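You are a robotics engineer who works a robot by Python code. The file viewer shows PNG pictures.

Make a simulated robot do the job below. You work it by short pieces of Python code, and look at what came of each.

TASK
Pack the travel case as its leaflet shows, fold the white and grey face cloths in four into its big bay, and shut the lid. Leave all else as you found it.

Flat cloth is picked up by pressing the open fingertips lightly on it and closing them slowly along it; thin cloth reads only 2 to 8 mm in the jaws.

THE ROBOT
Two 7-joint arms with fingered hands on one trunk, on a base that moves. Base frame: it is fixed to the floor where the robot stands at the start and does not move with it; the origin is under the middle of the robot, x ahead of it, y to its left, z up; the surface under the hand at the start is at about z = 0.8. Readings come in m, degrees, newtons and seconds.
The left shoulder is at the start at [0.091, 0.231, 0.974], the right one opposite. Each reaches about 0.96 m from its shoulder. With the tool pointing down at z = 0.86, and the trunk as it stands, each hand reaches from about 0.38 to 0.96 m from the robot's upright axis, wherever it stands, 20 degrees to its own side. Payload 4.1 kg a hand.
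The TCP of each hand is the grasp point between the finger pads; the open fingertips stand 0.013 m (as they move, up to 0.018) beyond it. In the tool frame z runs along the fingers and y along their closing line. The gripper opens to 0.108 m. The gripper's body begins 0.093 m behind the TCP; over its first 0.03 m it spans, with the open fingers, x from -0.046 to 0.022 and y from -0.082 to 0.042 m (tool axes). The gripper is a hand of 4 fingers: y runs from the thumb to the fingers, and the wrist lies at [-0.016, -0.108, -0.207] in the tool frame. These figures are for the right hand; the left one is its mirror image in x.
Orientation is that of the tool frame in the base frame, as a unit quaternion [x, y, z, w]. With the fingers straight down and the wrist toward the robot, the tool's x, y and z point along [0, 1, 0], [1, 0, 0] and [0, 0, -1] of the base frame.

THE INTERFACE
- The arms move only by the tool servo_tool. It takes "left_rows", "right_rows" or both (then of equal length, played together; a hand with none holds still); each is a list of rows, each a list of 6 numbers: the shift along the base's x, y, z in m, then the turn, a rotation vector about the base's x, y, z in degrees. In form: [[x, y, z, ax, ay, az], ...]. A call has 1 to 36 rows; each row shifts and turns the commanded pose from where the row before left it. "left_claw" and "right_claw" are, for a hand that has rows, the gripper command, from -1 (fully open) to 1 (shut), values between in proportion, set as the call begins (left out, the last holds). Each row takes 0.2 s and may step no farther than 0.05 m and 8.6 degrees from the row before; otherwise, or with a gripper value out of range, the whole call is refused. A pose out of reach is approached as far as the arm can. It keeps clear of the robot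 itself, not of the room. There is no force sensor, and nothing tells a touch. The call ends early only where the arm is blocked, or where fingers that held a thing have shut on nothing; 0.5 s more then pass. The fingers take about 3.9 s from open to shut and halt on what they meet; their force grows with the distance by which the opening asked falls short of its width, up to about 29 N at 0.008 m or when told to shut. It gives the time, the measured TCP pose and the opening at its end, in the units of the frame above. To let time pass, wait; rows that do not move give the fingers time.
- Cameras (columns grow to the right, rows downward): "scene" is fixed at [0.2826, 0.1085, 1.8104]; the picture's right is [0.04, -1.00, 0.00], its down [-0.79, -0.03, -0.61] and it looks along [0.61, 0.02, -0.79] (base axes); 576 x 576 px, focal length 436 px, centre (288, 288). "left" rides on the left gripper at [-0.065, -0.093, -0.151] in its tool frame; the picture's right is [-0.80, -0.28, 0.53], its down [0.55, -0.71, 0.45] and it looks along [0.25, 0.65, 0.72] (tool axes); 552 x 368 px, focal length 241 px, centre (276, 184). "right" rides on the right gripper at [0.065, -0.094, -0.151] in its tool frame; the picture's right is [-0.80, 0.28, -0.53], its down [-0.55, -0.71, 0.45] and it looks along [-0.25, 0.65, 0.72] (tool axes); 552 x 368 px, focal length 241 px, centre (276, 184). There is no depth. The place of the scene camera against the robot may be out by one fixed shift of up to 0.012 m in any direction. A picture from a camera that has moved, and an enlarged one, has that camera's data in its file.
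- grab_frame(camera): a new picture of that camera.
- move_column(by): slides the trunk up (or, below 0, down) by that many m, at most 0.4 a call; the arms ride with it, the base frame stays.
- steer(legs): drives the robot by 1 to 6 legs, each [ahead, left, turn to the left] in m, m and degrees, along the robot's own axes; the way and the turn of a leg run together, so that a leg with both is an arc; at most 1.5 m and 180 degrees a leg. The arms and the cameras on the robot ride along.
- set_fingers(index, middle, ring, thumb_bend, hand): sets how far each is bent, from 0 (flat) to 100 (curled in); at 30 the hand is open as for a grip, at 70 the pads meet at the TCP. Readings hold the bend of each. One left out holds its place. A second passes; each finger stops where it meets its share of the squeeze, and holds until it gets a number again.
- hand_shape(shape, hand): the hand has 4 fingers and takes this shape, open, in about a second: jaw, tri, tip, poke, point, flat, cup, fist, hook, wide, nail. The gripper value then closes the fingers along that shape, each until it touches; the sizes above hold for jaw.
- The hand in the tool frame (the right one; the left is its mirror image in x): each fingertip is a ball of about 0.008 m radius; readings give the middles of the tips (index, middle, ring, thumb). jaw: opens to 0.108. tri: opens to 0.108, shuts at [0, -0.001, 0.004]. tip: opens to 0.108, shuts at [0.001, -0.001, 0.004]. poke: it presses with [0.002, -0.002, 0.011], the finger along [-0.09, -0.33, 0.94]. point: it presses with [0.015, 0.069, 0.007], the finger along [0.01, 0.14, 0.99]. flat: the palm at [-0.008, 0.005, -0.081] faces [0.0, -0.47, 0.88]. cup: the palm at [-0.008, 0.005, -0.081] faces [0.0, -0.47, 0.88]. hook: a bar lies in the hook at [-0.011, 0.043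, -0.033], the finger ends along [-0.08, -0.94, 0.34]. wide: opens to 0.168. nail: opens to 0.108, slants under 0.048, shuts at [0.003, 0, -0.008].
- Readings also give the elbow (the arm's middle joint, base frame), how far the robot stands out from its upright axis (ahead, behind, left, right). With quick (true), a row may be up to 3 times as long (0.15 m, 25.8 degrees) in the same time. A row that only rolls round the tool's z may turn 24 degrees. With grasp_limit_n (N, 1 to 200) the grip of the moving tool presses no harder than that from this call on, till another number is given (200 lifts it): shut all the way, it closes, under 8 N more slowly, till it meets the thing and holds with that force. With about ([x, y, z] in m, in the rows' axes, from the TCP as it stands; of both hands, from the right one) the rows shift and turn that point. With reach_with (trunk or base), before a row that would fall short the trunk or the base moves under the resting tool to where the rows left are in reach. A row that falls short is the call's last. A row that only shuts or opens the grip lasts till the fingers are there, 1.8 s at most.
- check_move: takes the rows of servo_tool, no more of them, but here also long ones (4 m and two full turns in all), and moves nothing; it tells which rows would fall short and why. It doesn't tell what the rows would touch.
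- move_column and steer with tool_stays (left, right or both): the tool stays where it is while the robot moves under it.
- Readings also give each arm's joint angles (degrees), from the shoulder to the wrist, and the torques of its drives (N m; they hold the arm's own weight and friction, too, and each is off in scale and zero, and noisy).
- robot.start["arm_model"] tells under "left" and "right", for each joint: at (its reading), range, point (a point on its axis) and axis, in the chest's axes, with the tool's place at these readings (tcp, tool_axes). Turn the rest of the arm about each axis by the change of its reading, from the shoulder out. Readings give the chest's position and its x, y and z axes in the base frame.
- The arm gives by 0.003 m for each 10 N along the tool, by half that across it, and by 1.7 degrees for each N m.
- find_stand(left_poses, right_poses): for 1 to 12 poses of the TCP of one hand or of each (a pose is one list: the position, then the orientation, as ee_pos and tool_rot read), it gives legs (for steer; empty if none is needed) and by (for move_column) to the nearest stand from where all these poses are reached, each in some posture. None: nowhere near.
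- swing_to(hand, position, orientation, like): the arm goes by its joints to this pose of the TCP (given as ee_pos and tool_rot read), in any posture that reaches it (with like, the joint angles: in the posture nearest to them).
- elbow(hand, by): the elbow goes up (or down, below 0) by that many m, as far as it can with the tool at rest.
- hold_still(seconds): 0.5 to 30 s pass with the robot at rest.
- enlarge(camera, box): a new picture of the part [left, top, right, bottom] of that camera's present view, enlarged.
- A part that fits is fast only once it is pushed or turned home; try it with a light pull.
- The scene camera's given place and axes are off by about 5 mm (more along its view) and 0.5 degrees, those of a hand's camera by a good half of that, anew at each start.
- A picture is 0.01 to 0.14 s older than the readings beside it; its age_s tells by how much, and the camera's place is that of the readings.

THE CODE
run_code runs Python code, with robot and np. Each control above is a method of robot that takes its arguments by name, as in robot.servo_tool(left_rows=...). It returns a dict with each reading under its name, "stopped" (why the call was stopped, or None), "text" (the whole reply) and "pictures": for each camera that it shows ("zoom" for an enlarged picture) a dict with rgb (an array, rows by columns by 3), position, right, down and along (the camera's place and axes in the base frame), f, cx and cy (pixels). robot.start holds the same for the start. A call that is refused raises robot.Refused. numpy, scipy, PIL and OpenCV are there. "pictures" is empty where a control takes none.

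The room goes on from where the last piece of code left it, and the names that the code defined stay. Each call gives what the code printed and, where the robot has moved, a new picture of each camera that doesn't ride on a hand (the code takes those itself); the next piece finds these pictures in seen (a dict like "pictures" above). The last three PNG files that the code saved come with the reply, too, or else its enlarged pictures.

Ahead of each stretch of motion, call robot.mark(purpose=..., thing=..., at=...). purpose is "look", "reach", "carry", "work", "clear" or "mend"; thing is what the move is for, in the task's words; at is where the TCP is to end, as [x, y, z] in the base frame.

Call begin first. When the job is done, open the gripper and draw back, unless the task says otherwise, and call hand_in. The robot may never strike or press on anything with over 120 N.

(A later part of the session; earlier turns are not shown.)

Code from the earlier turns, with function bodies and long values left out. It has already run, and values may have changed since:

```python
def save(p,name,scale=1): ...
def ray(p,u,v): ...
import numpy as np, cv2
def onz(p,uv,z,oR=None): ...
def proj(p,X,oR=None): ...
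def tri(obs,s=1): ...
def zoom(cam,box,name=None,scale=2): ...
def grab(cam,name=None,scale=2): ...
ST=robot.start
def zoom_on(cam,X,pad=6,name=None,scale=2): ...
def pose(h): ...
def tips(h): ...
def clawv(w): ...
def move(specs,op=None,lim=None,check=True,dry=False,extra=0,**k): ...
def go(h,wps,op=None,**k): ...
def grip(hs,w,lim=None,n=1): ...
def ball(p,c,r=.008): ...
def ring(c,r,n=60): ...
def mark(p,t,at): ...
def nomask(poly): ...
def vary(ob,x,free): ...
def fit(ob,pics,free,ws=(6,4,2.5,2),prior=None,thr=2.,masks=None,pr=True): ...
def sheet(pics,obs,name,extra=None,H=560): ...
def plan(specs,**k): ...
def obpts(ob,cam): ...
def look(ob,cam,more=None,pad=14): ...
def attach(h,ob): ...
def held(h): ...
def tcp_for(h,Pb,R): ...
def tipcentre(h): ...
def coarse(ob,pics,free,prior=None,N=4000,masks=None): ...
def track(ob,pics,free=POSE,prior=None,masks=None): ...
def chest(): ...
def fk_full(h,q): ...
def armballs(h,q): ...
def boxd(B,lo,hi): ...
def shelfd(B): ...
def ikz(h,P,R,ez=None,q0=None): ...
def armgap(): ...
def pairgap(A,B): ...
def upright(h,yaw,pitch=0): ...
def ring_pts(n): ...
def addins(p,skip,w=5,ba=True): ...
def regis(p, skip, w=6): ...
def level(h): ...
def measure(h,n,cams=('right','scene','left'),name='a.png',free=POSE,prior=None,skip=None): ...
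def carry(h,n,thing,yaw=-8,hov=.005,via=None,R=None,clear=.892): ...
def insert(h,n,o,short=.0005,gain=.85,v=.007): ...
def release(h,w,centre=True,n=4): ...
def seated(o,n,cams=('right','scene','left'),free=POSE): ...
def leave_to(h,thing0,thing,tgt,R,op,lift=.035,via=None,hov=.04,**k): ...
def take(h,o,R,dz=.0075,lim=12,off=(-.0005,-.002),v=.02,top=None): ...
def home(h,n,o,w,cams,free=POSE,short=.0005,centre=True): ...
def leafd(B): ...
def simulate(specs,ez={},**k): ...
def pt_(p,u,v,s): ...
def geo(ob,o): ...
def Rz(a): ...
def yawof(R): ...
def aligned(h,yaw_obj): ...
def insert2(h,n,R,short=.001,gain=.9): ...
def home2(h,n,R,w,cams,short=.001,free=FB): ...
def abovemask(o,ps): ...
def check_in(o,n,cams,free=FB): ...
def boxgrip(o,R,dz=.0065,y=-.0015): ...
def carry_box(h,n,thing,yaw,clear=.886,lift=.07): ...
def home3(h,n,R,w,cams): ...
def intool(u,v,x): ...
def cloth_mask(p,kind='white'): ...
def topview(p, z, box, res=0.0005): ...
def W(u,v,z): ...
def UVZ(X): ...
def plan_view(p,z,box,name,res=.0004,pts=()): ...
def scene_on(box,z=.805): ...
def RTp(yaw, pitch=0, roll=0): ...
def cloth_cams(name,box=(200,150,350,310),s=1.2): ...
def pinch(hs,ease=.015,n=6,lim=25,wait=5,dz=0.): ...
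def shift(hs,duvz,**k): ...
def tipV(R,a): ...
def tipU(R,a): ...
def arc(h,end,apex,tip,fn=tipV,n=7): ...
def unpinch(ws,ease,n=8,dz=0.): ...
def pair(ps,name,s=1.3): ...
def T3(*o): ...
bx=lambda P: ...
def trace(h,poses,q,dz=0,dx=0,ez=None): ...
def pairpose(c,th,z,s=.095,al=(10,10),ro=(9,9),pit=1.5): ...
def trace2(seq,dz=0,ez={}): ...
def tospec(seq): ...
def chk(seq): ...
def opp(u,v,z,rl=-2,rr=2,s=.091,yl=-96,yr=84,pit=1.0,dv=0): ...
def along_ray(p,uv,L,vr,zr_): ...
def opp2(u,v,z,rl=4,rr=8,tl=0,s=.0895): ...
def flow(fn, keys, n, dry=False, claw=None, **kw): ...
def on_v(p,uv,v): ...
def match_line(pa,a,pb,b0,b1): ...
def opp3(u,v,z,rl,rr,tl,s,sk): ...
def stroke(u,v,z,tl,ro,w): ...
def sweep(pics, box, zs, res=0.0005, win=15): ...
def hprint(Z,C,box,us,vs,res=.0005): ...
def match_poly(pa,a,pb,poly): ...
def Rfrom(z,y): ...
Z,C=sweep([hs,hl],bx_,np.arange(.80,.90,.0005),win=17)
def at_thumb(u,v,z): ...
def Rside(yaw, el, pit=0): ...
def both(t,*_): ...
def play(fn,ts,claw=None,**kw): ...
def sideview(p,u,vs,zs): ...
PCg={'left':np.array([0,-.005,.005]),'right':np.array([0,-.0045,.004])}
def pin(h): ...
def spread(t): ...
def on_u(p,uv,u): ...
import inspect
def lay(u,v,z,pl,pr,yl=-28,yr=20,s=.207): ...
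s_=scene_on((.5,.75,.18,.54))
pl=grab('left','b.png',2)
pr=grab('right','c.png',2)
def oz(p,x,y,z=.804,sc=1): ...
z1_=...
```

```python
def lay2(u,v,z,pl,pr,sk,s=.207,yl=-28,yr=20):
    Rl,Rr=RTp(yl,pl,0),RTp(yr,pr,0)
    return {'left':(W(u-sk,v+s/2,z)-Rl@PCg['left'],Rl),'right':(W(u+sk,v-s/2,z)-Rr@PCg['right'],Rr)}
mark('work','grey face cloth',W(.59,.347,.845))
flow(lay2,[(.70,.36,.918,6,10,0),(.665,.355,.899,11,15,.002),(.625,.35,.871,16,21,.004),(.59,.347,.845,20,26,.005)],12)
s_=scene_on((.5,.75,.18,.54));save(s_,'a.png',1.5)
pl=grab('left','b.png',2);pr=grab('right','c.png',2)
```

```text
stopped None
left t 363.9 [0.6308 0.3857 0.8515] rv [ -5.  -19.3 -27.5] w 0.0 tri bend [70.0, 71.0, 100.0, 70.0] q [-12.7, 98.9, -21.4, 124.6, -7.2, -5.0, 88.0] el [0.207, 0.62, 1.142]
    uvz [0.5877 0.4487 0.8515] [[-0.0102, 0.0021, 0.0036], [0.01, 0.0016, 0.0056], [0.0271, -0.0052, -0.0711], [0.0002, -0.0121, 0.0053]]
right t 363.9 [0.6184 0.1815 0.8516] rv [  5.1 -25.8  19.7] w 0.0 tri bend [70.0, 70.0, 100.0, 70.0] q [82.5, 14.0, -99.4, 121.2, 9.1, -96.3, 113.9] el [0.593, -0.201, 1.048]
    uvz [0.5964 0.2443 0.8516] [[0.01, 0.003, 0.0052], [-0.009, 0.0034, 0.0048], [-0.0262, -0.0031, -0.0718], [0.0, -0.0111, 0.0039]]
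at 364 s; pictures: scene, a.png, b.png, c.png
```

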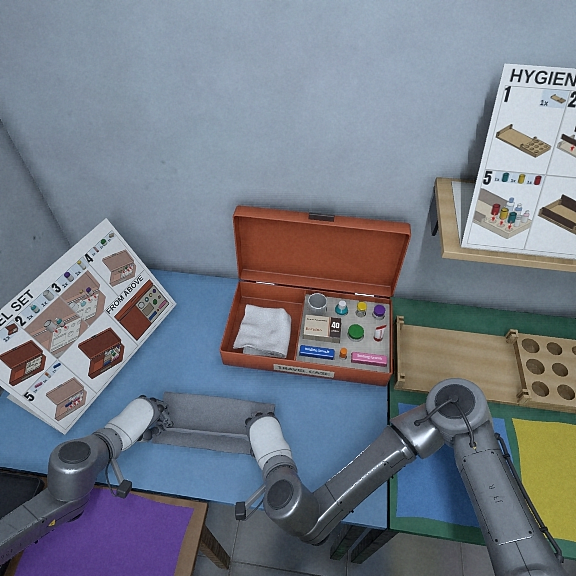

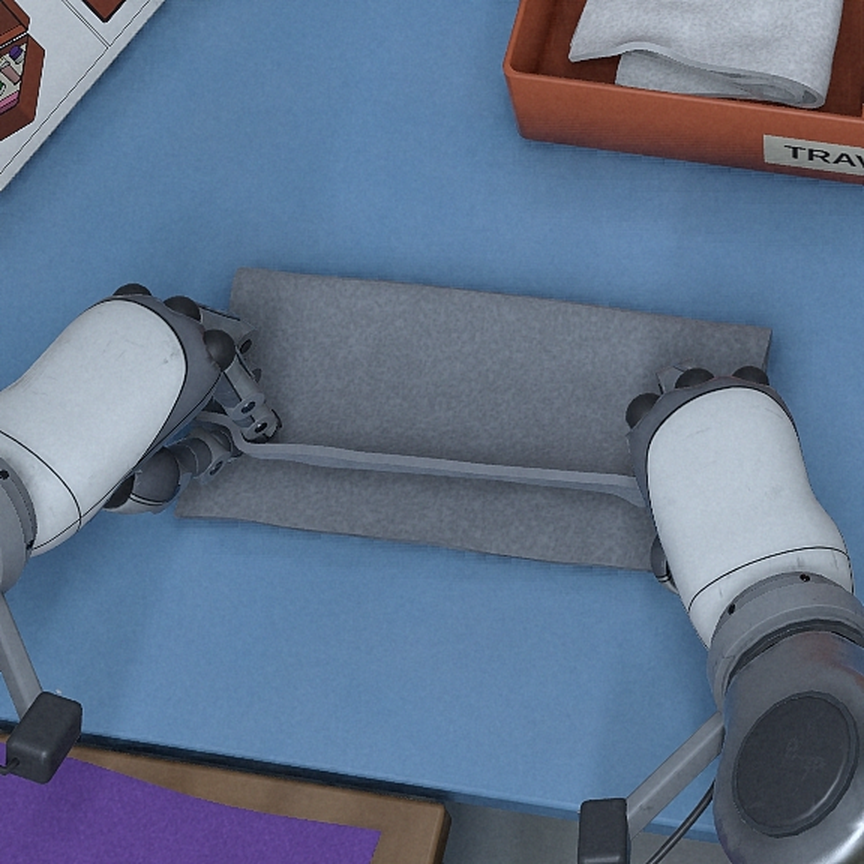

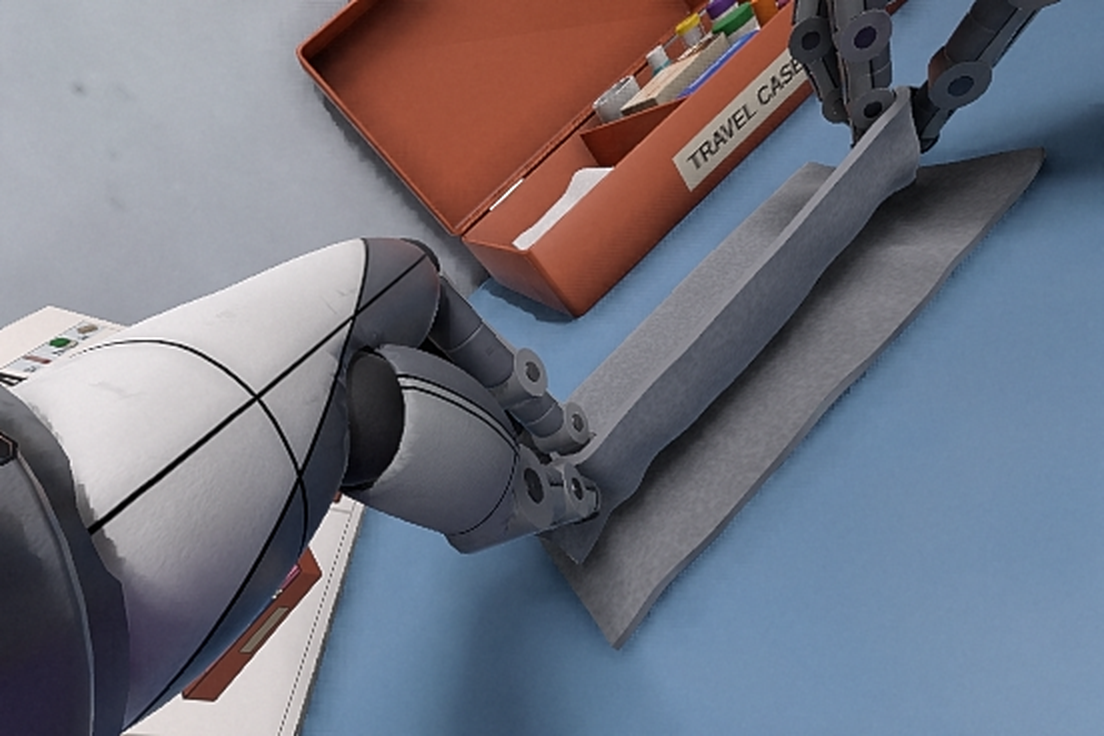

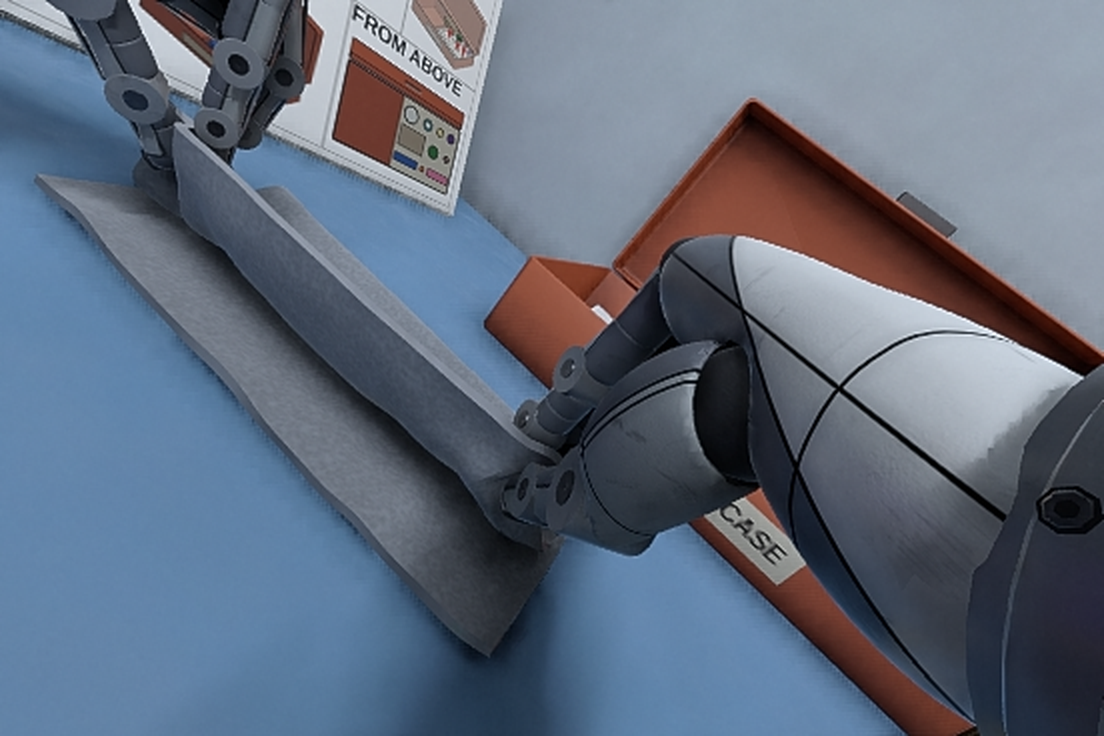

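```python
print('fold L',oz(s_,237,268,.818,1.5),'fold R',oz(s_,772,328,.818,1.5),'free L',oz(s_,176,516,.804,1.5))
X=tri([(s_,237/1.5,268/1.5),(pr,272/2,186/2)]);print(UVZ(X[0]),X[1])
X=tri([(s_,772/1.5,328/1.5),(pl,810/2,163/2)]);print(UVZ(X[0]),X[1])
X=tri([(pl,1044/2,149/2),(pr,489/2,656/2)]);print('free R',UVZ(X[0]),X[1])
X=tri([(pl,620/2,648/2),(pr,37/2,177/2),(s_,176/1.5,516/1.5)]);print('free L',UVZ(X[0]),X[1])
print('top edge',match_line(s_,(450/1.5,462/1.5),pl,(600/2,435/2),(900/2,90/2)))
print('top edge',match_line(s_,(450/1.5,462/1.5),pr,(190/2,125/2),(520/2,430/2)))
Z=sweep([s_,pl,pr],(.55,.70,.24,.46),np.arange(.80,.87,.002));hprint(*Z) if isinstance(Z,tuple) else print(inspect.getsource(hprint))
```

```text
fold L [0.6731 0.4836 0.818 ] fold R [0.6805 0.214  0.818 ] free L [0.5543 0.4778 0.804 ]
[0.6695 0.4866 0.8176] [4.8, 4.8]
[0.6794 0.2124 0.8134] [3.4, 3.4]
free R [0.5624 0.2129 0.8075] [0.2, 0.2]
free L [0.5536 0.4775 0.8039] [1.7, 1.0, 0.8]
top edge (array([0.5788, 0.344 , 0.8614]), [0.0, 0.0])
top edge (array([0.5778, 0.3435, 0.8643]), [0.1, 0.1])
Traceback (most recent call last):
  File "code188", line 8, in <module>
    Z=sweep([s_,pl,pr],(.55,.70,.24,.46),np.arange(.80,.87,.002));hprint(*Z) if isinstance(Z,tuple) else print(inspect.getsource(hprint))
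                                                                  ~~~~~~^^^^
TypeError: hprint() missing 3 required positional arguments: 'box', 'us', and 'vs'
at 364 s; pictures: none, as the robot has not moved
```

```python
mark('mend','grey face cloth',W(.604,.347,.838))
flow(lay2,[(.59,.347,.845,20,26,.005),(.638,.349,.895,14,19,.004),(.682,.35,.932,9,12,.004),(.703,.35,.917,8,11,.004),(.66,.349,.886,14,19,.004),(.605,.347,.839,20,26,.005)],24)
s_=scene_on((.5,.75,.18,.54));save(s_,'a.png',1.5)
pl=grab('left','b.png',2);pr=grab('right','c.png',2)
```

```text
stopped None
left t 369.3 [0.6462 0.3846 0.8456] rv [ -4.7 -19.8 -27.7] w 0.0 tri bend [70.0, 71.0, 100.0, 70.0] q [-3.1, 97.4, -30.6, 123.7, -3.6, -6.2, 83.6] el [0.219, 0.621, 1.131]
    uvz [0.6031 0.4492 0.8456] [[-0.0102, 0.0021, 0.0036], [0.01, 0.0016, 0.0056], [0.0271, -0.0052, -0.0711], [0.0002, -0.0121, 0.0053]]
right t 369.3 [0.6345 0.1801 0.8445] rv [  4.  -25.9  19.8] w 0.0 tri bend [70.0, 70.0, 100.0, 70.0] q [81.1, 14.5, -98.9, 118.7, 8.4, -94.2, 111.4] el [0.592, -0.208, 1.041]
    uvz [0.6126 0.2445 0.8445] [[0.01, 0.003, 0.0052], [-0.009, 0.0034, 0.0048], [-0.0262, -0.0031, -0.0718], [0.0, -0.0111, 0.0039]]
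at 369 s; pictures: scene, a.png, b.png, c.png
```

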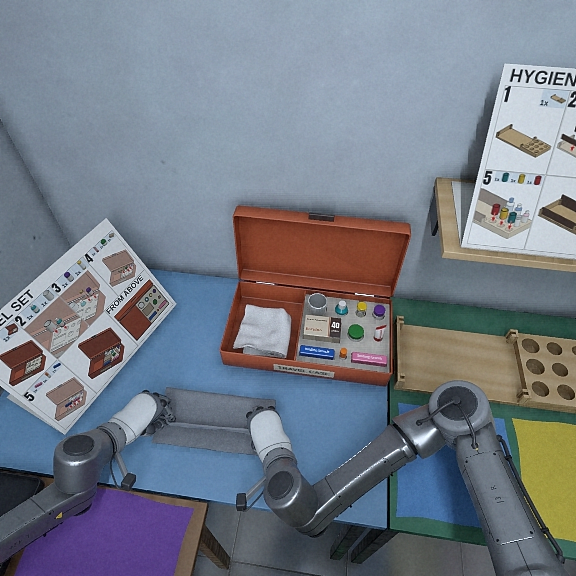

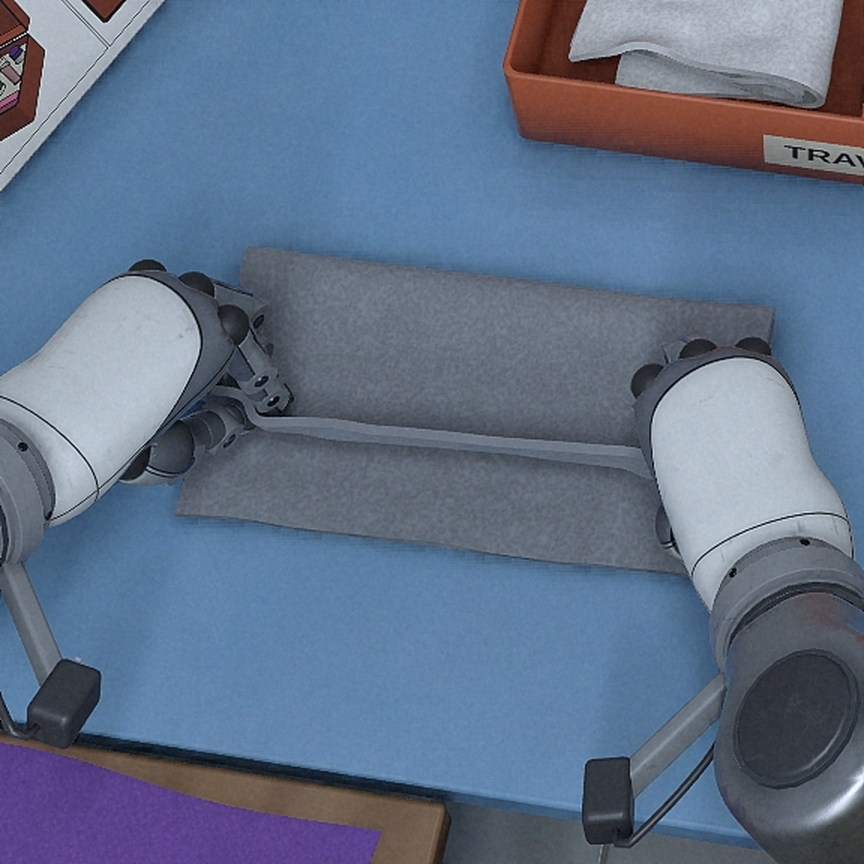

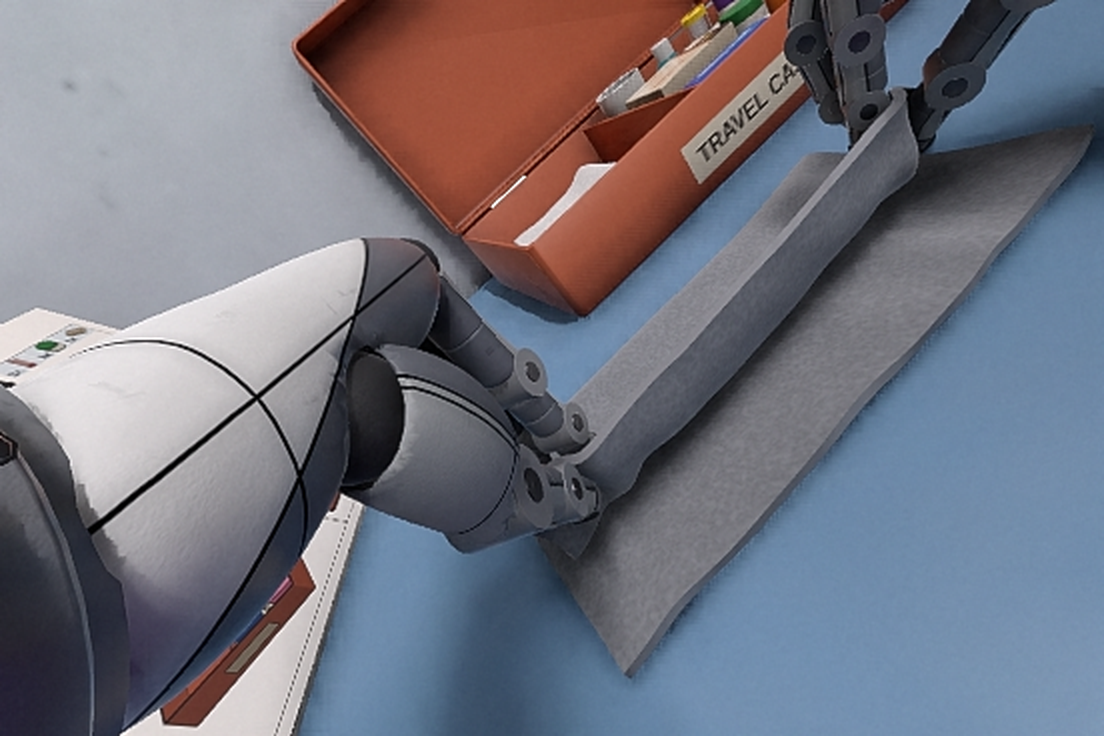

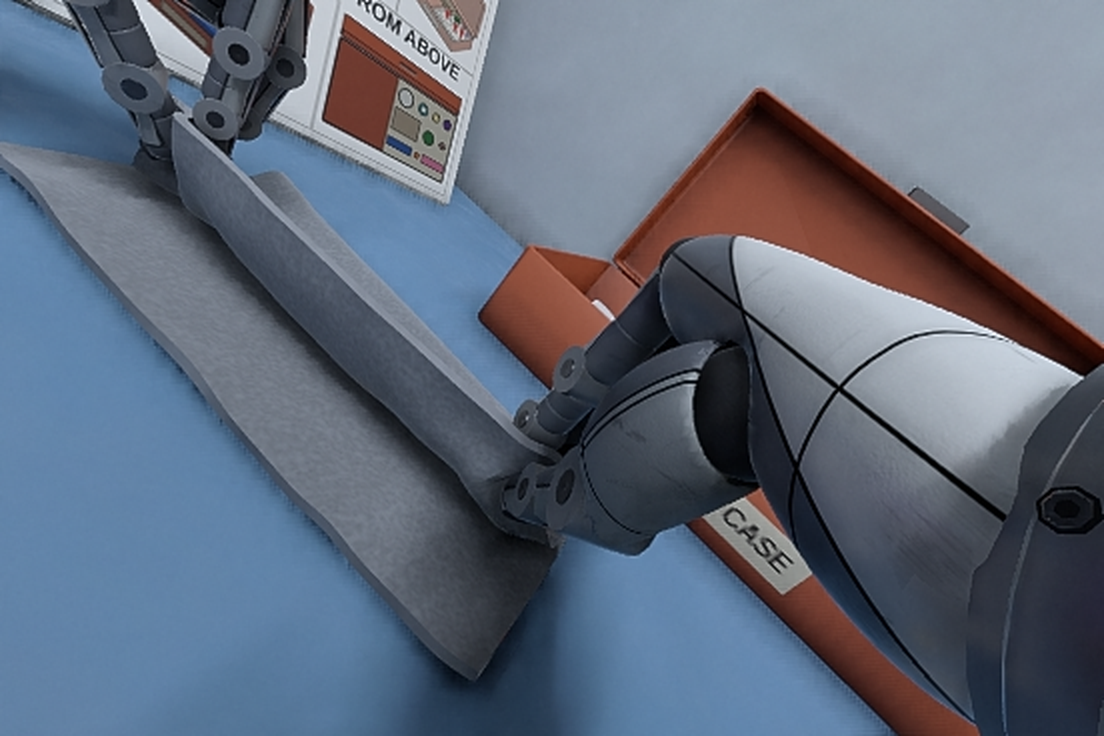

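```python
mark('clear','grey face cloth',W(.585,.347,.853))
unpinch({'left':.075,'right':.075},{'left':.022,'right':.022},n=11,dz=.008)
s_=scene_on((.5,.75,.18,.54));save(s_,'a.png',1.5)
pl=grab('left','b.png',2);pr=grab('right','c.png',2)
```

```text
left t 372.0 [0.6261 0.3943 0.8524] rv [ -4.7 -19.8 -27.7] w 0.0734 tri bend [43.0, 43.0, 95.0, 43.0] q [-19.9, 98.0, -14.3, 124.2, -6.0, -3.9, 85.5] el [0.195, 0.621, 1.139]
right t 372.0 [0.6134 0.1728 0.8525] rv [  4.  -25.9  19.8] w 0.0751 tri bend [42.0, 42.0, 95.0, 43.0] q [81.3, 14.4, -98.8, 122.7, 8.6, -98.1, 112.1] el [0.592, -0.207, 1.042]
at 372 s; pictures: scene, a.png, b.png, c.png
```

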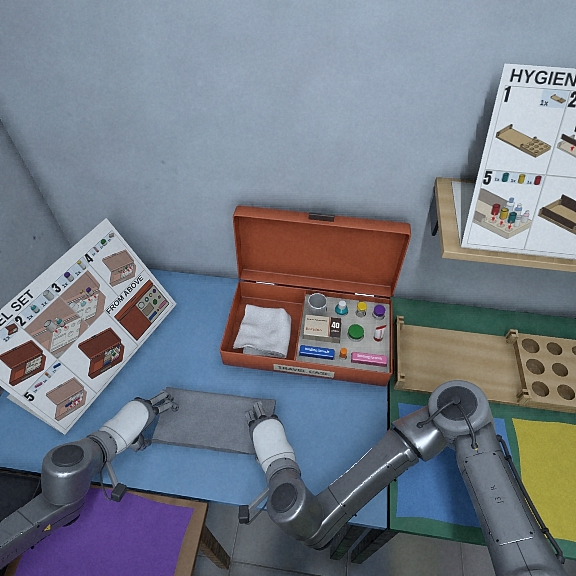

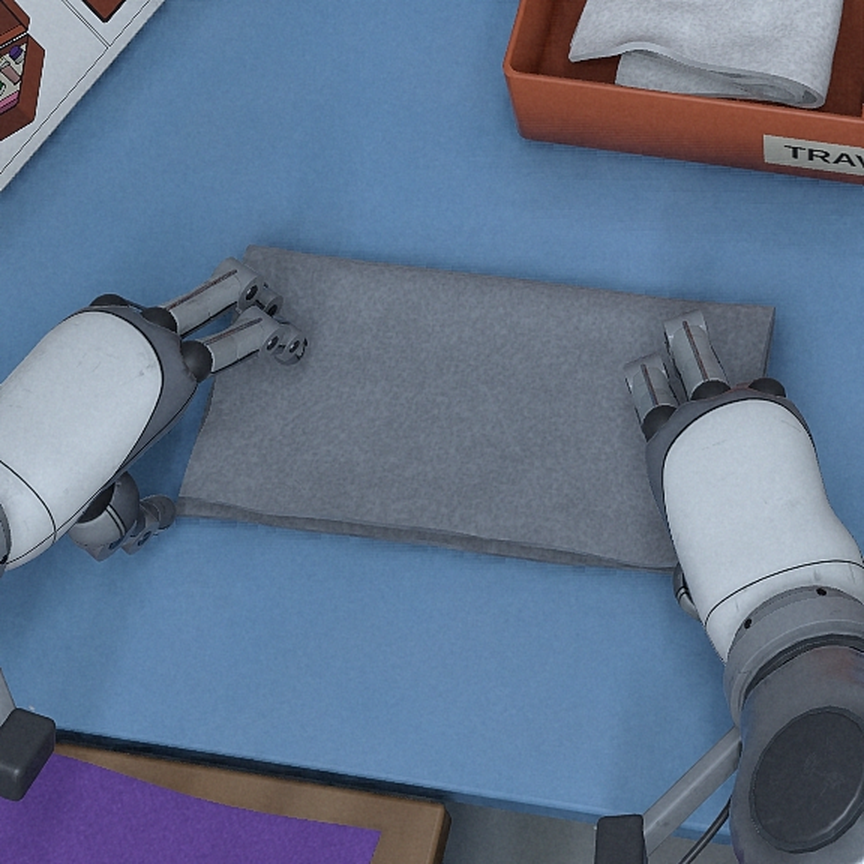

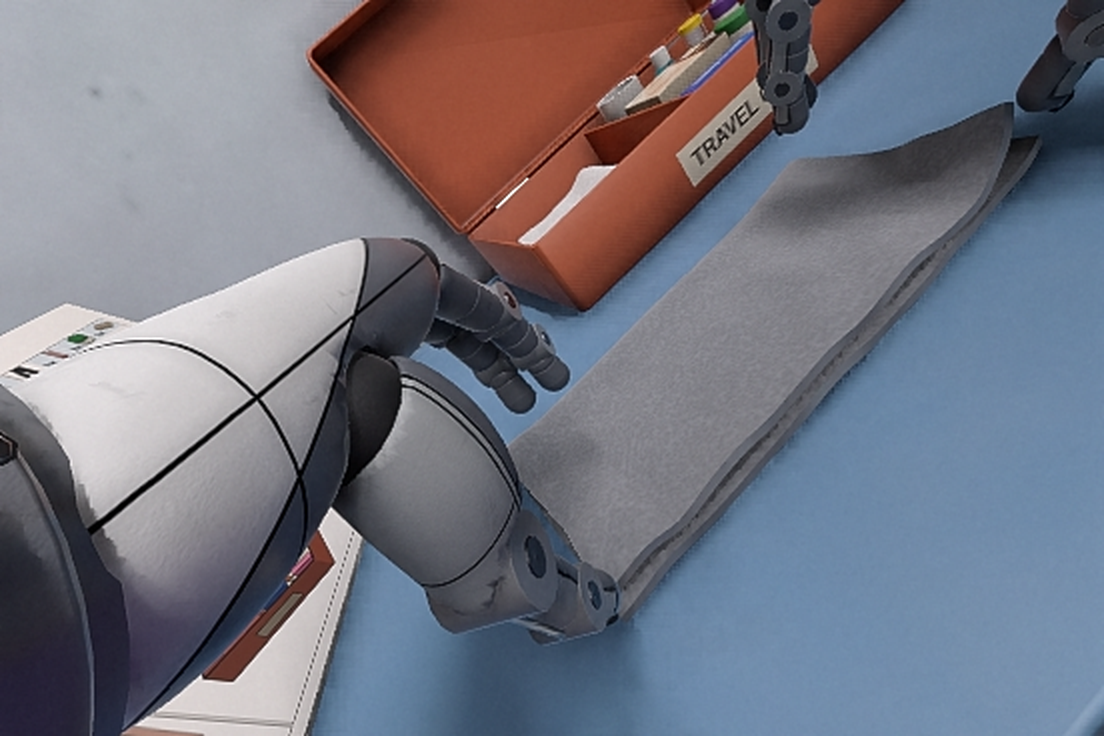

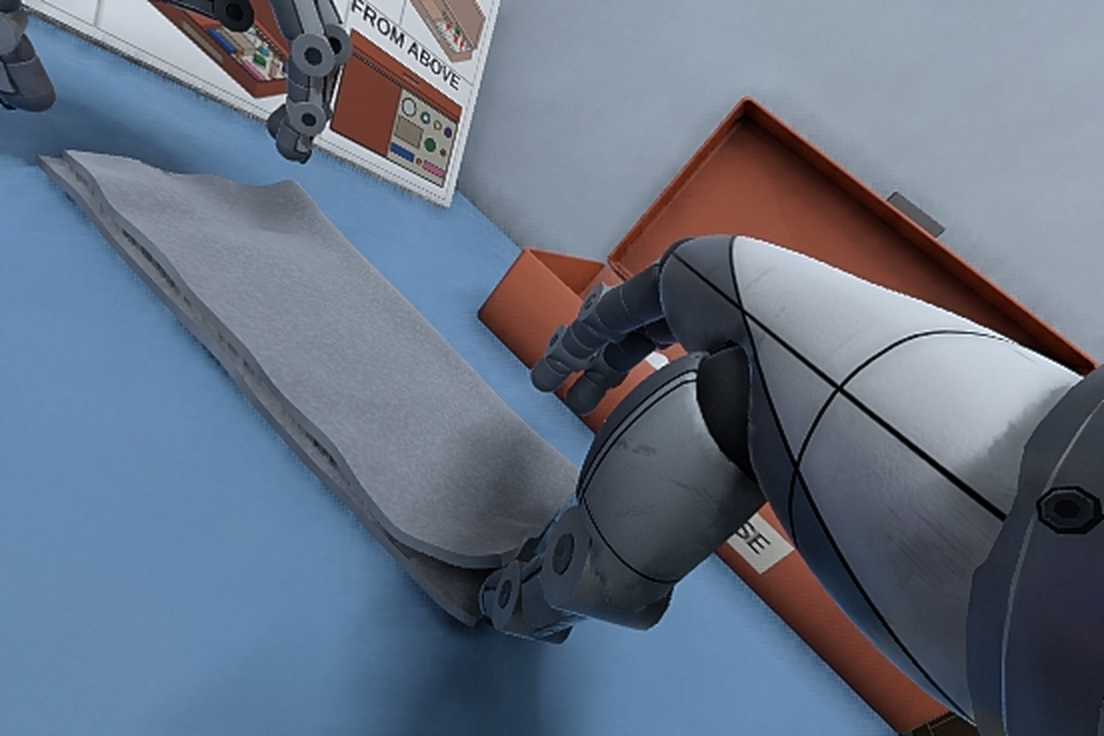

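```python
z2_=zoom('left',[450,15,552,100],'a.png',1.5)
z3_=zoom('right',[180,245,300,325],'b.png',1.5)
plan_view(s_,.81,(.50,.75,.18,.54),'c.png')
for h in('left','right'):
    P,R=pose(h);print(h,[UVZ(P+R@np.array(t)) for t in ST[h+'_fingertips']])
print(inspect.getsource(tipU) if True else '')
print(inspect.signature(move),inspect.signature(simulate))
```

```text
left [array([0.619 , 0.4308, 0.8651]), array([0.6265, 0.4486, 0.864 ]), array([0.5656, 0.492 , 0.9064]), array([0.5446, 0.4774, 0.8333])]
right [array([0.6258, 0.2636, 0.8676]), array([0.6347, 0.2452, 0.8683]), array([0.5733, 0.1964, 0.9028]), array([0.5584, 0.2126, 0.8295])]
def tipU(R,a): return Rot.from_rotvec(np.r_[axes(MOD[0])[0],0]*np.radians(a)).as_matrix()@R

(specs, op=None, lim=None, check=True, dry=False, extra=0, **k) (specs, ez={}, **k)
at 372 s; pictures: a.png, b.png, c.png
```

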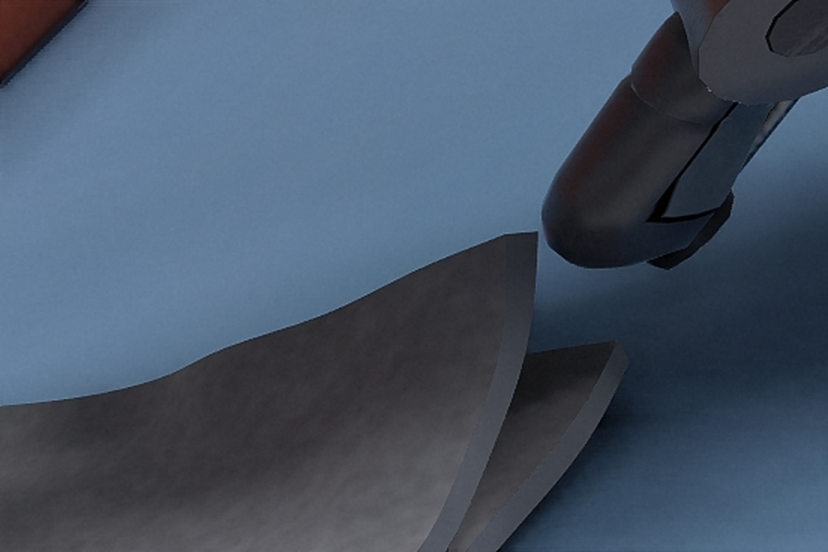

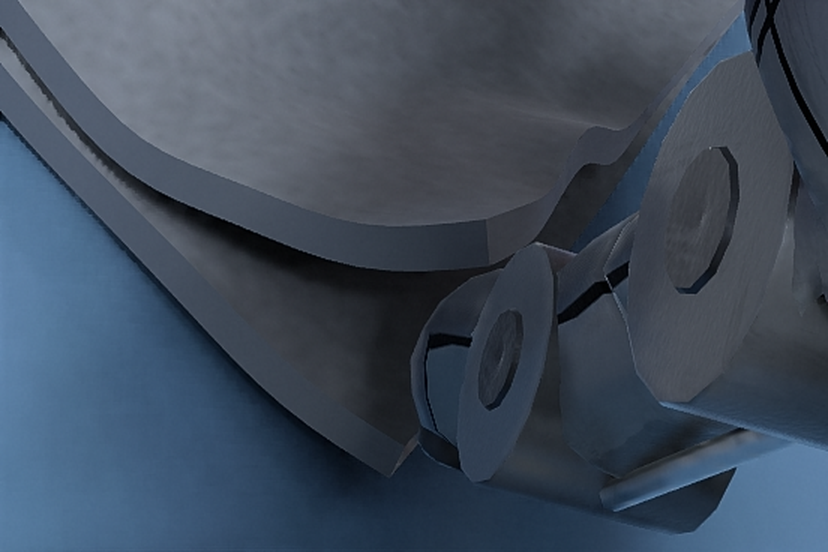

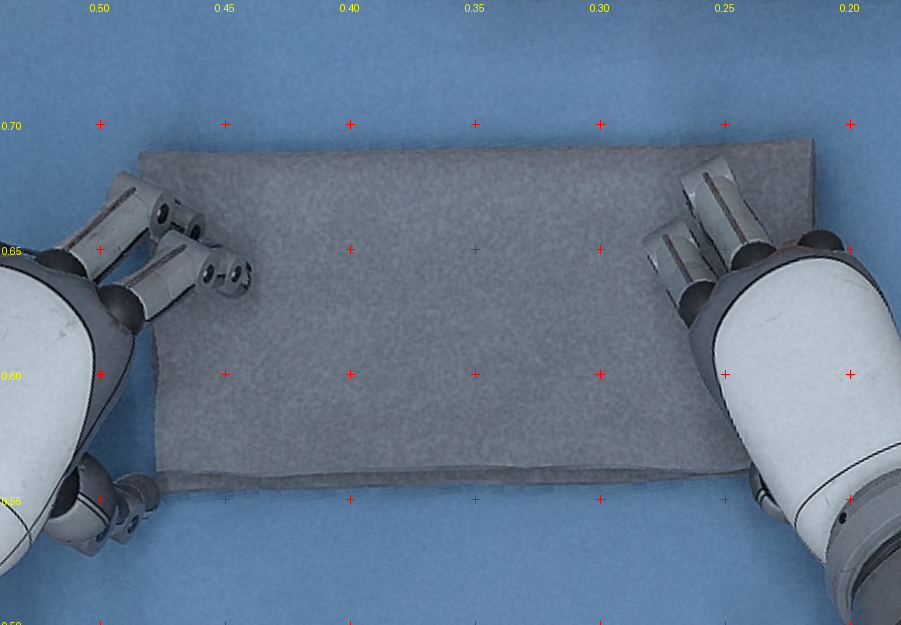

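```python
def two(*k):
    return {'left':(W(*k[0:3]),RTp(*k[3:6])),'right':(W(*k[6:9]),RTp(*k[9:12]))}
uL,uR=UVZ(pose('left')[0]),UVZ(pose('right')[0])
K2=[(*uL,-28,20,0,*uR,20,26,0),
    (.586,.462,.868,-31,19,0, .583,.228,.866,21,25,0),
    (.64,.425,.892,-64,9,-1, .578,.275,.895,54,12,-1),
    (.672,.362,.875,-93,2,-2, .583,.34,.875,81,2,-2),
    (.672,.352,.85,-96,1,-2, .583,.35,.85,84,1,-2)]
seq=[two(*k) for k in K2[1:]];_=trace2(seq)
flow(two,K2,22,dry=True)
o=opp(.6275,.351,.85,s=.089,dv=-.001);print([(UVZ(o[h][0]),np.abs(o[h][1]-seq[-1][h][1]).max()) for h in o])
```

```text
0 L [-16. 102. -17. 122.  -4.   2.  86.] 0.0 R [ 82.  16. -97. 126.  10. -98. 111.] 0.0 gap 0.187 leaf 0.18 shelf 0.226
1 L [ 43.  88. -55.  95. -45.  50. 113.] 0.0 R [ 92.  24. -92. 120.  31. -57.  85.] 0.0 gap 0.089 leaf 0.094 shelf 0.182
2 L [ 58.  71. -62.  82. -54.  73. 102.] 0.0 R [ 106.   15. -100.  101.   68.  -27.   45.] 0.0 gap 0.02 leaf 0.117 shelf 0.199
3 L [ 58.  68. -63.  81. -55.  73. 100.] 0.0 R [ 106.   11. -102.   97.   73.  -24.   38.] 0.0 gap 0.016 leaf 0.119 shelf 0.203
every row is in reach
left fingertips at the last pose, as now bent (base frame): [[0.69, 0.238, 0.848], [0.709, 0.236, 0.847], [0.735, 0.287, 0.909], [0.714, 0.326, 0.846]]
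right fingertips at the last pose, as now bent (base frame): [[0.611, 0.334, 0.845], [0.631, 0.332, 0.846], [0.64, 0.277, 0.91], [0.617, 0.242, 0.846]]
[(array([0.672, 0.352, 0.85 ]), np.float64(0.0)), (array([0.583, 0.35 , 0.85 ]), np.float64(0.0))]
at 372 s; pictures: scene
```

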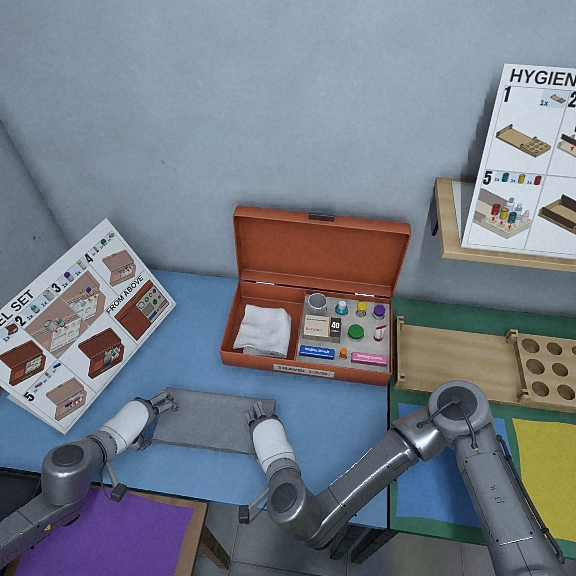

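```python
for h in('left','right'):
    m=robot.start['arm_model'][h];print(h,[j['range'] for j in (m['joints'] if 'joints' in m else m) if isinstance(j,dict)] if True else '')
PC={'left':np.array([0,-.005,.005]),'right':np.array([0,-.010,.0045])}
later=[opp(.6275,.351,.816,s=.089),opp2(.6275,.351,.965,4,8,0),opp2(.75,.39,1.0,7,11,15),opp2(.872,.40,1.0,10,14,30),opp2(.875,.33,.95,10,14,20),opp2(.875,.25,.875,10,13,5)]
_=trace2(seq+later)
chk(seq+later)
```

```text
left []
right []
0 L [-16. 102. -17. 122.  -4.   2.  86.] 0.0 R [ 82.  16. -97. 126.  10. -98. 111.] 0.0 gap 0.187 leaf 0.18 shelf 0.226
1 L [ 43.  88. -55.  95. -45.  50. 113.] 0.0 R [ 92.  24. -92. 120.  31. -57.  85.] 0.0 gap 0.089 leaf 0.094 shelf 0.182
2 L [ 58.  71. -62.  82. -54.  73. 102.] 0.0 R [ 106.   15. -100.  101.   68.  -27.   45.] 0.0 gap 0.02 leaf 0.117 shelf 0.199
3 L [ 58.  68. -63.  81. -55.  73. 100.] 0.0 R [ 106.   11. -102.   97.   73.  -24.   38.] 0.0 gap 0.016 leaf 0.119 shelf 0.203
4 L [ 56.  67. -64.  80. -56.  71.  98.] 0.0 R [ 102.   10. -103.   95.   67.  -24.   40.] 0.0 gap 0.016 leaf 0.109 shelf 0.201
5 L [ 66.  74. -58.  87. -53.  76. 106.] 0.0 R [117.  15. -95.  99.  84. -31.  33.] 0.0 gap 0.017 leaf 0.17 shelf 0.237
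6 L [ 83.  59. -67.  56. -66.  89.  97.] 0.0 R [109.  15. -91.  82.  89. -21.  14.] 0.0 gap 0.017 leaf 0.171 shelf 0.195
7 L [  98.   31. -147.    8.   -8.   87.   70.] 4.1 R [ 94.   9. -70.  57. 104. -24. -28.] 0.0 gap 0.012 leaf 0.194 shelf 0.164
8 L [  97.   29. -144.   15.   -0.   82.   72.] 0.0 R [ 93.  17. -79.  67. 101. -26. -22.] 0.0 gap 0.017 leaf 0.19 shelf 0.14
9 L [  92.   30. -134.   26.    5.   70.   71.] 0.0 R [ 93.  21. -86.  72.  99. -34. -20.] 0.0 gap 0.015 leaf 0.183 shelf 0.137
every row is in reach
left fingertips at the last pose, as now bent (base frame): [[0.925, 0.106, 0.871], [0.944, 0.104, 0.875], [0.956, 0.151, 0.944], [0.949, 0.194, 0.881]]
right fingertips at the last pose, as now bent (base frame): [[0.848, 0.219, 0.878], [0.867, 0.217, 0.882], [0.863, 0.157, 0.943], [0.853, 0.127, 0.873]]
at 372 s; pictures: scene
```

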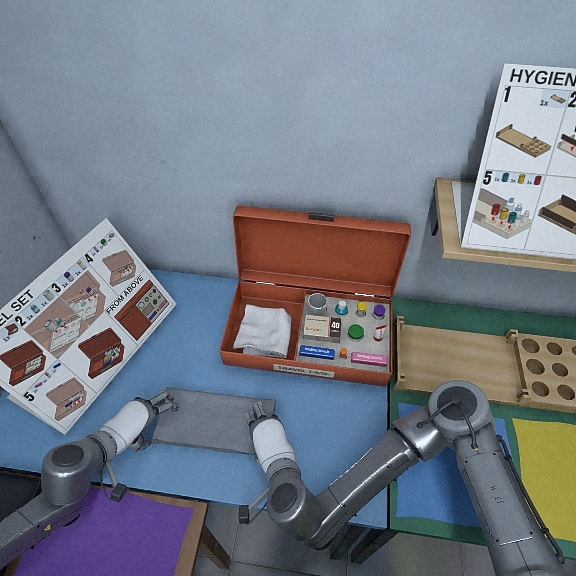

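```python
m=robot.start['arm_model']['left'];print(type(m), m.keys() if isinstance(m,dict) else len(m))
import pprint;pprint.pprint(m,width=200)
print([ (k,ST[k]) for k in ST if 'chest' in k or 'trunk' in k or 'column' in k])
```

```text
<class 'dict'> dict_keys(['at', 'range', 'point', 'axis', 'slides', 'tcp', 'tool_axes'])
{'at': [103.98, 76.02, -55.21, 104.21, 91.35, -96.9, 53.02],
 'axis': [[0.0012, -0.9553, -0.2956],
          [-0.2454, -0.2869, 0.926],
          [-0.5007, -0.7804, -0.3745],
          [0.6751, -0.0814, -0.7332],
          [-0.4022, 0.7926, -0.4583],
          [-0.6341, -0.6023, -0.485],
          [-0.6073, -0.0003, 0.7945]],
 'point': [[0.0661, 0.1655, 0.0006], [0.0871, 0.2312, 0.0265], [0.1446, 0.3208, 0.0695], [0.2959, 0.5104, 0.1878], [0.3579, 0.4457, 0.252], [0.4895, 0.3071, 0.3865], [0.5229, 0.3071, 0.3428]],
 'range': [[-66.0, 170.0], [-23.0, 147.0], [-147.0, 147.0], [2.0, 144.0], [-164.0, 164.0], [-115.0, 115.0], [-172.0, 172.0]],
 'slides': [False, False, False, False, False, False, False],
 'tcp': [0.5992, 0.2909, 0.1803],
 'tool_axes': [[-0.0009, 1.0, -0.0003], [1.0, 0.0009, 0.0069], [0.0069, -0.0003, -1.0]]}
[('trunk travel left (down, up)', [-0.605, 0.335]), ('chest position', [0.1285, 0.0024, 1.0979]), ('chest axes', [[1.0, -0.0033, -0.0028], [0.0033, 1.0, -0.0024], [0.0028, 0.0024, 1.0]])]
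at 372 s; pictures: none, as the robot has not moved
```

```python
mark('reach','grey face cloth',W(.6275,.351,.816))
flow(two,K2,22)
s_=scene_on((.5,.75,.18,.54));save(s_,'a.png',1.5)
pl=grab('left','b.png',2);pr=grab('right','c.png',2)
```

```text
stopped None
left t 376.8 [0.7051 0.2806 0.8503] rv [ -2.9   0.9 -96.1] w 0.0734 tri bend [43.0, 43.0, 95.0, 43.0] q [58.5, 69.4, -64.2, 82.1, -54.2, 72.5, 99.6] el [0.442, 0.544, 1.076]
    uvz [0.6724 0.3518 0.8503] [[-0.0101, 0.0456, 0.0032], [0.0092, 0.0454, 0.0044], [0.0267, -0.0082, -0.0604], [0.005, -0.0465, 0.0033]]
right t 376.8 [0.617  0.2877 0.8493] rv [-0.4 -2.3 84. ] w 0.0751 tri bend [42.0, 42.0, 95.0, 43.0] q [105.9, 11.8, -101.7, 97.8, 71.1, -24.3, 40.0] el [0.582, -0.14, 1.198]
    uvz [0.5841 0.3498 0.8493] [[0.0108, 0.0449, 0.005], [-0.0096, 0.0451, 0.0045], [-0.027, -0.0086, -0.0599], [-0.0052, -0.0464, 0.003]]
at 377 s; pictures: scene, a.png, b.png, c.png
```

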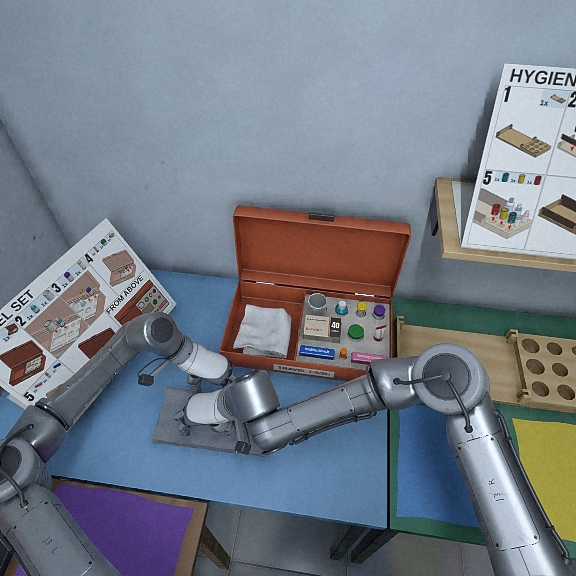

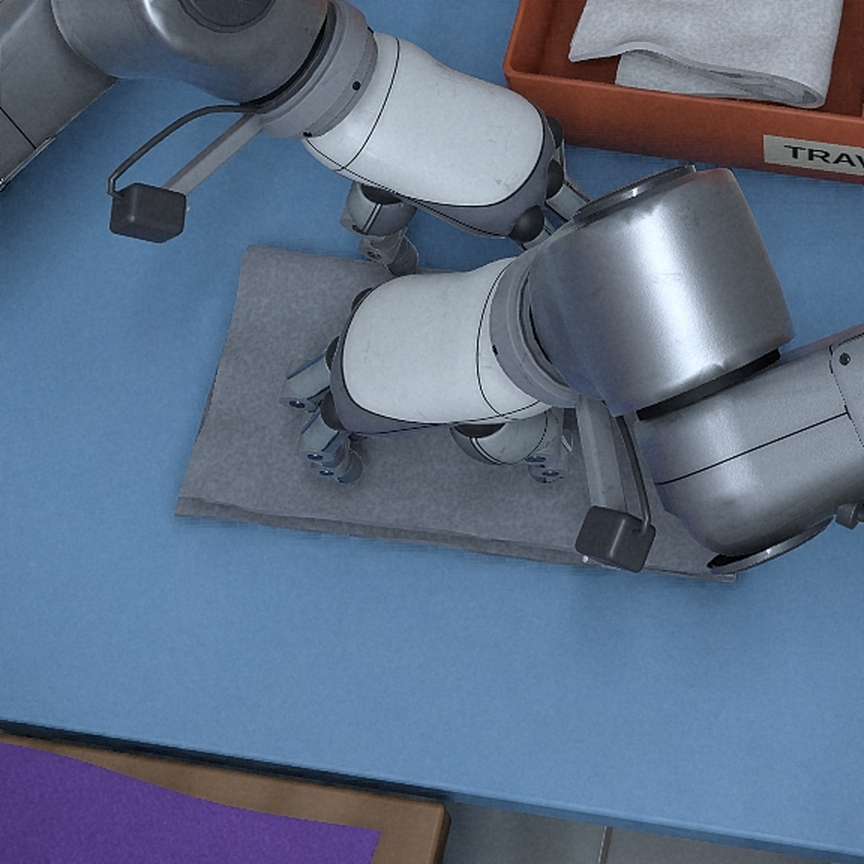

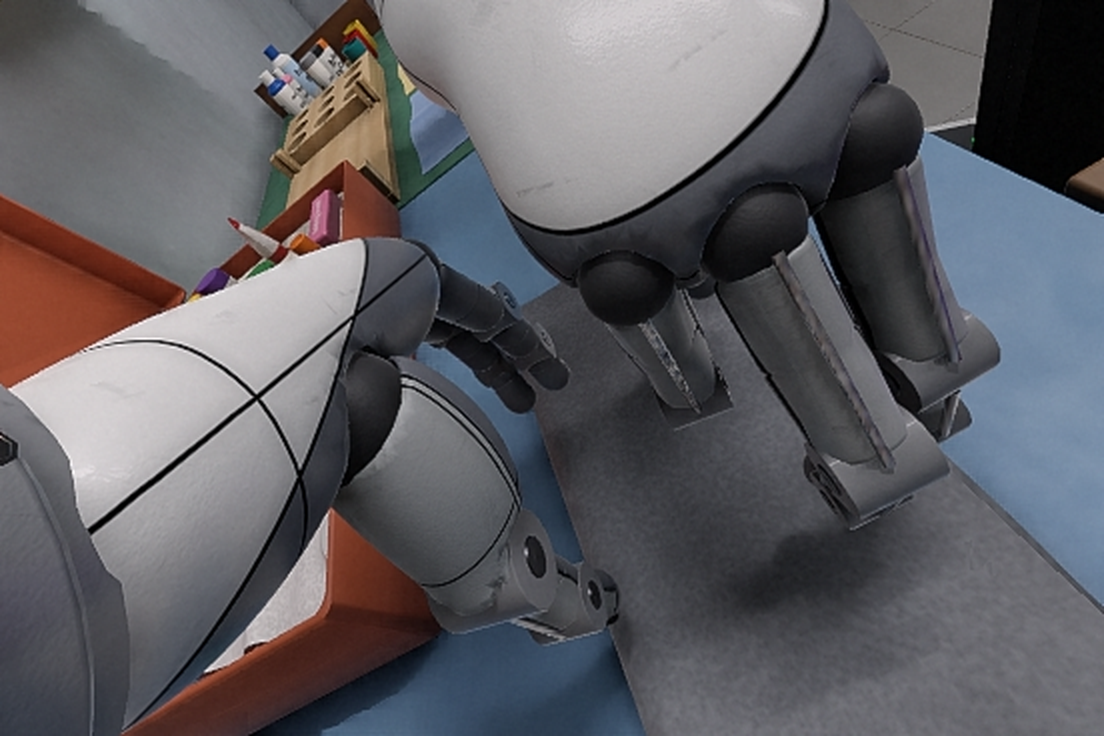

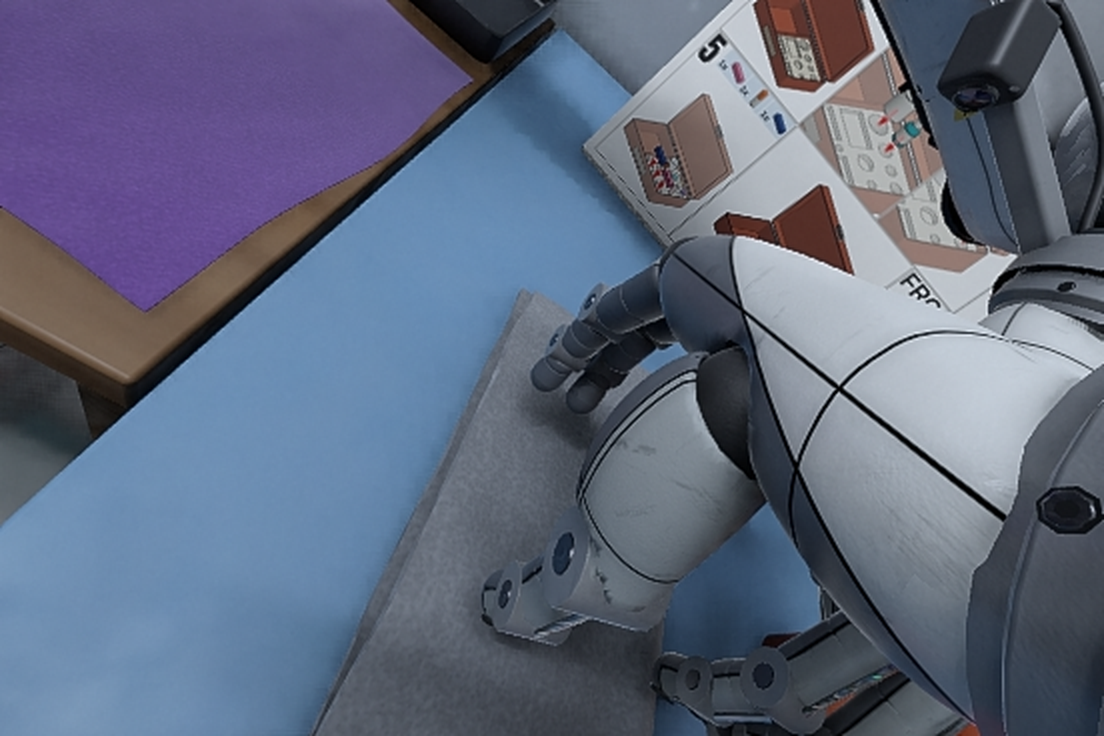

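```python
play(lambda t:opp(.6275,.351,.85-.034*t,s=.089,dv=-.001),[.3,.62,.85,1,1])
pinch(['left','right'],ease=.006,n=12,lim=15,wait=6)
s_=scene_on((.5,.75,.18,.54));save(s_,'a.png',1.5)
pl=grab('left','b.png',2);pr=grab('right','c.png',2)
```

```text
stopped None
left t 378.3 [0.7044 0.2813 0.8182] rv [ -2.1   0.8 -95.9] w 0.0738 tri bend [42.0, 43.0, 95.0, 43.0] q [56.3, 68.1, -64.9, 81.3, -55.6, 70.1, 97.8] el [0.442, 0.542, 1.06]
    uvz [0.6717 0.3524 0.8182] [[-0.0101, 0.0456, 0.0032], [0.0092, 0.0454, 0.0044], [0.0267, -0.0082, -0.0604], [0.005, -0.0465, 0.0033]]
right t 378.3 [0.6151 0.2888 0.8181] rv [-1.2 -2.4 83.9] w 0.0755 tri bend [42.0, 42.0, 95.0, 42.0] q [102.9, 9.9, -103.5, 96.2, 65.5, -24.2, 42.8] el [0.584, -0.135, 1.173]
    uvz [0.5821 0.3507 0.8181] [[0.0108, 0.0449, 0.005], [-0.0088, 0.0444, 0.0037], [-0.027, -0.0086, -0.0599], [-0.0052, -0.0464, 0.003]]
left t 385.6 [0.7027 0.2751 0.8192] rv [ -2.    0.9 -96. ] w 0.0 tri bend [69.0, 71.0, 100.0, 65.0] q [56.5, 67.9, -65.0, 82.0, -55.9, 69.7, 98.7] el [0.443, 0.541, 1.061]
   uvz [0.6706 0.3461 0.8192] [[-0.0092, 0.0052, 0.005], [0.0079, 0.0049, 0.0046], [0.0266, -0.0029, -0.0712], [0.0005, -0.017, 0.0047]]
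right t 385.6 [0.6174 0.2936 0.8189] rv [-1.3 -2.2 83.8] w 0.0 tri bend [70.0, 70.0, 100.0, 65.0] q [103.5, 9.0, -103.6, 94.9, 67.4, -24.0, 41.8] el [0.582, -0.128, 1.175]
   uvz [0.5838 0.3557 0.8189] [[0.0103, 0.003, 0.0054], [-0.0084, 0.0049, 0.0046], [-0.0274, -0.0038, -0.071], [-0.0006, -0.0182, 0.0043]]
at 386 s; pictures: scene, a.png, b.png, c.png
```

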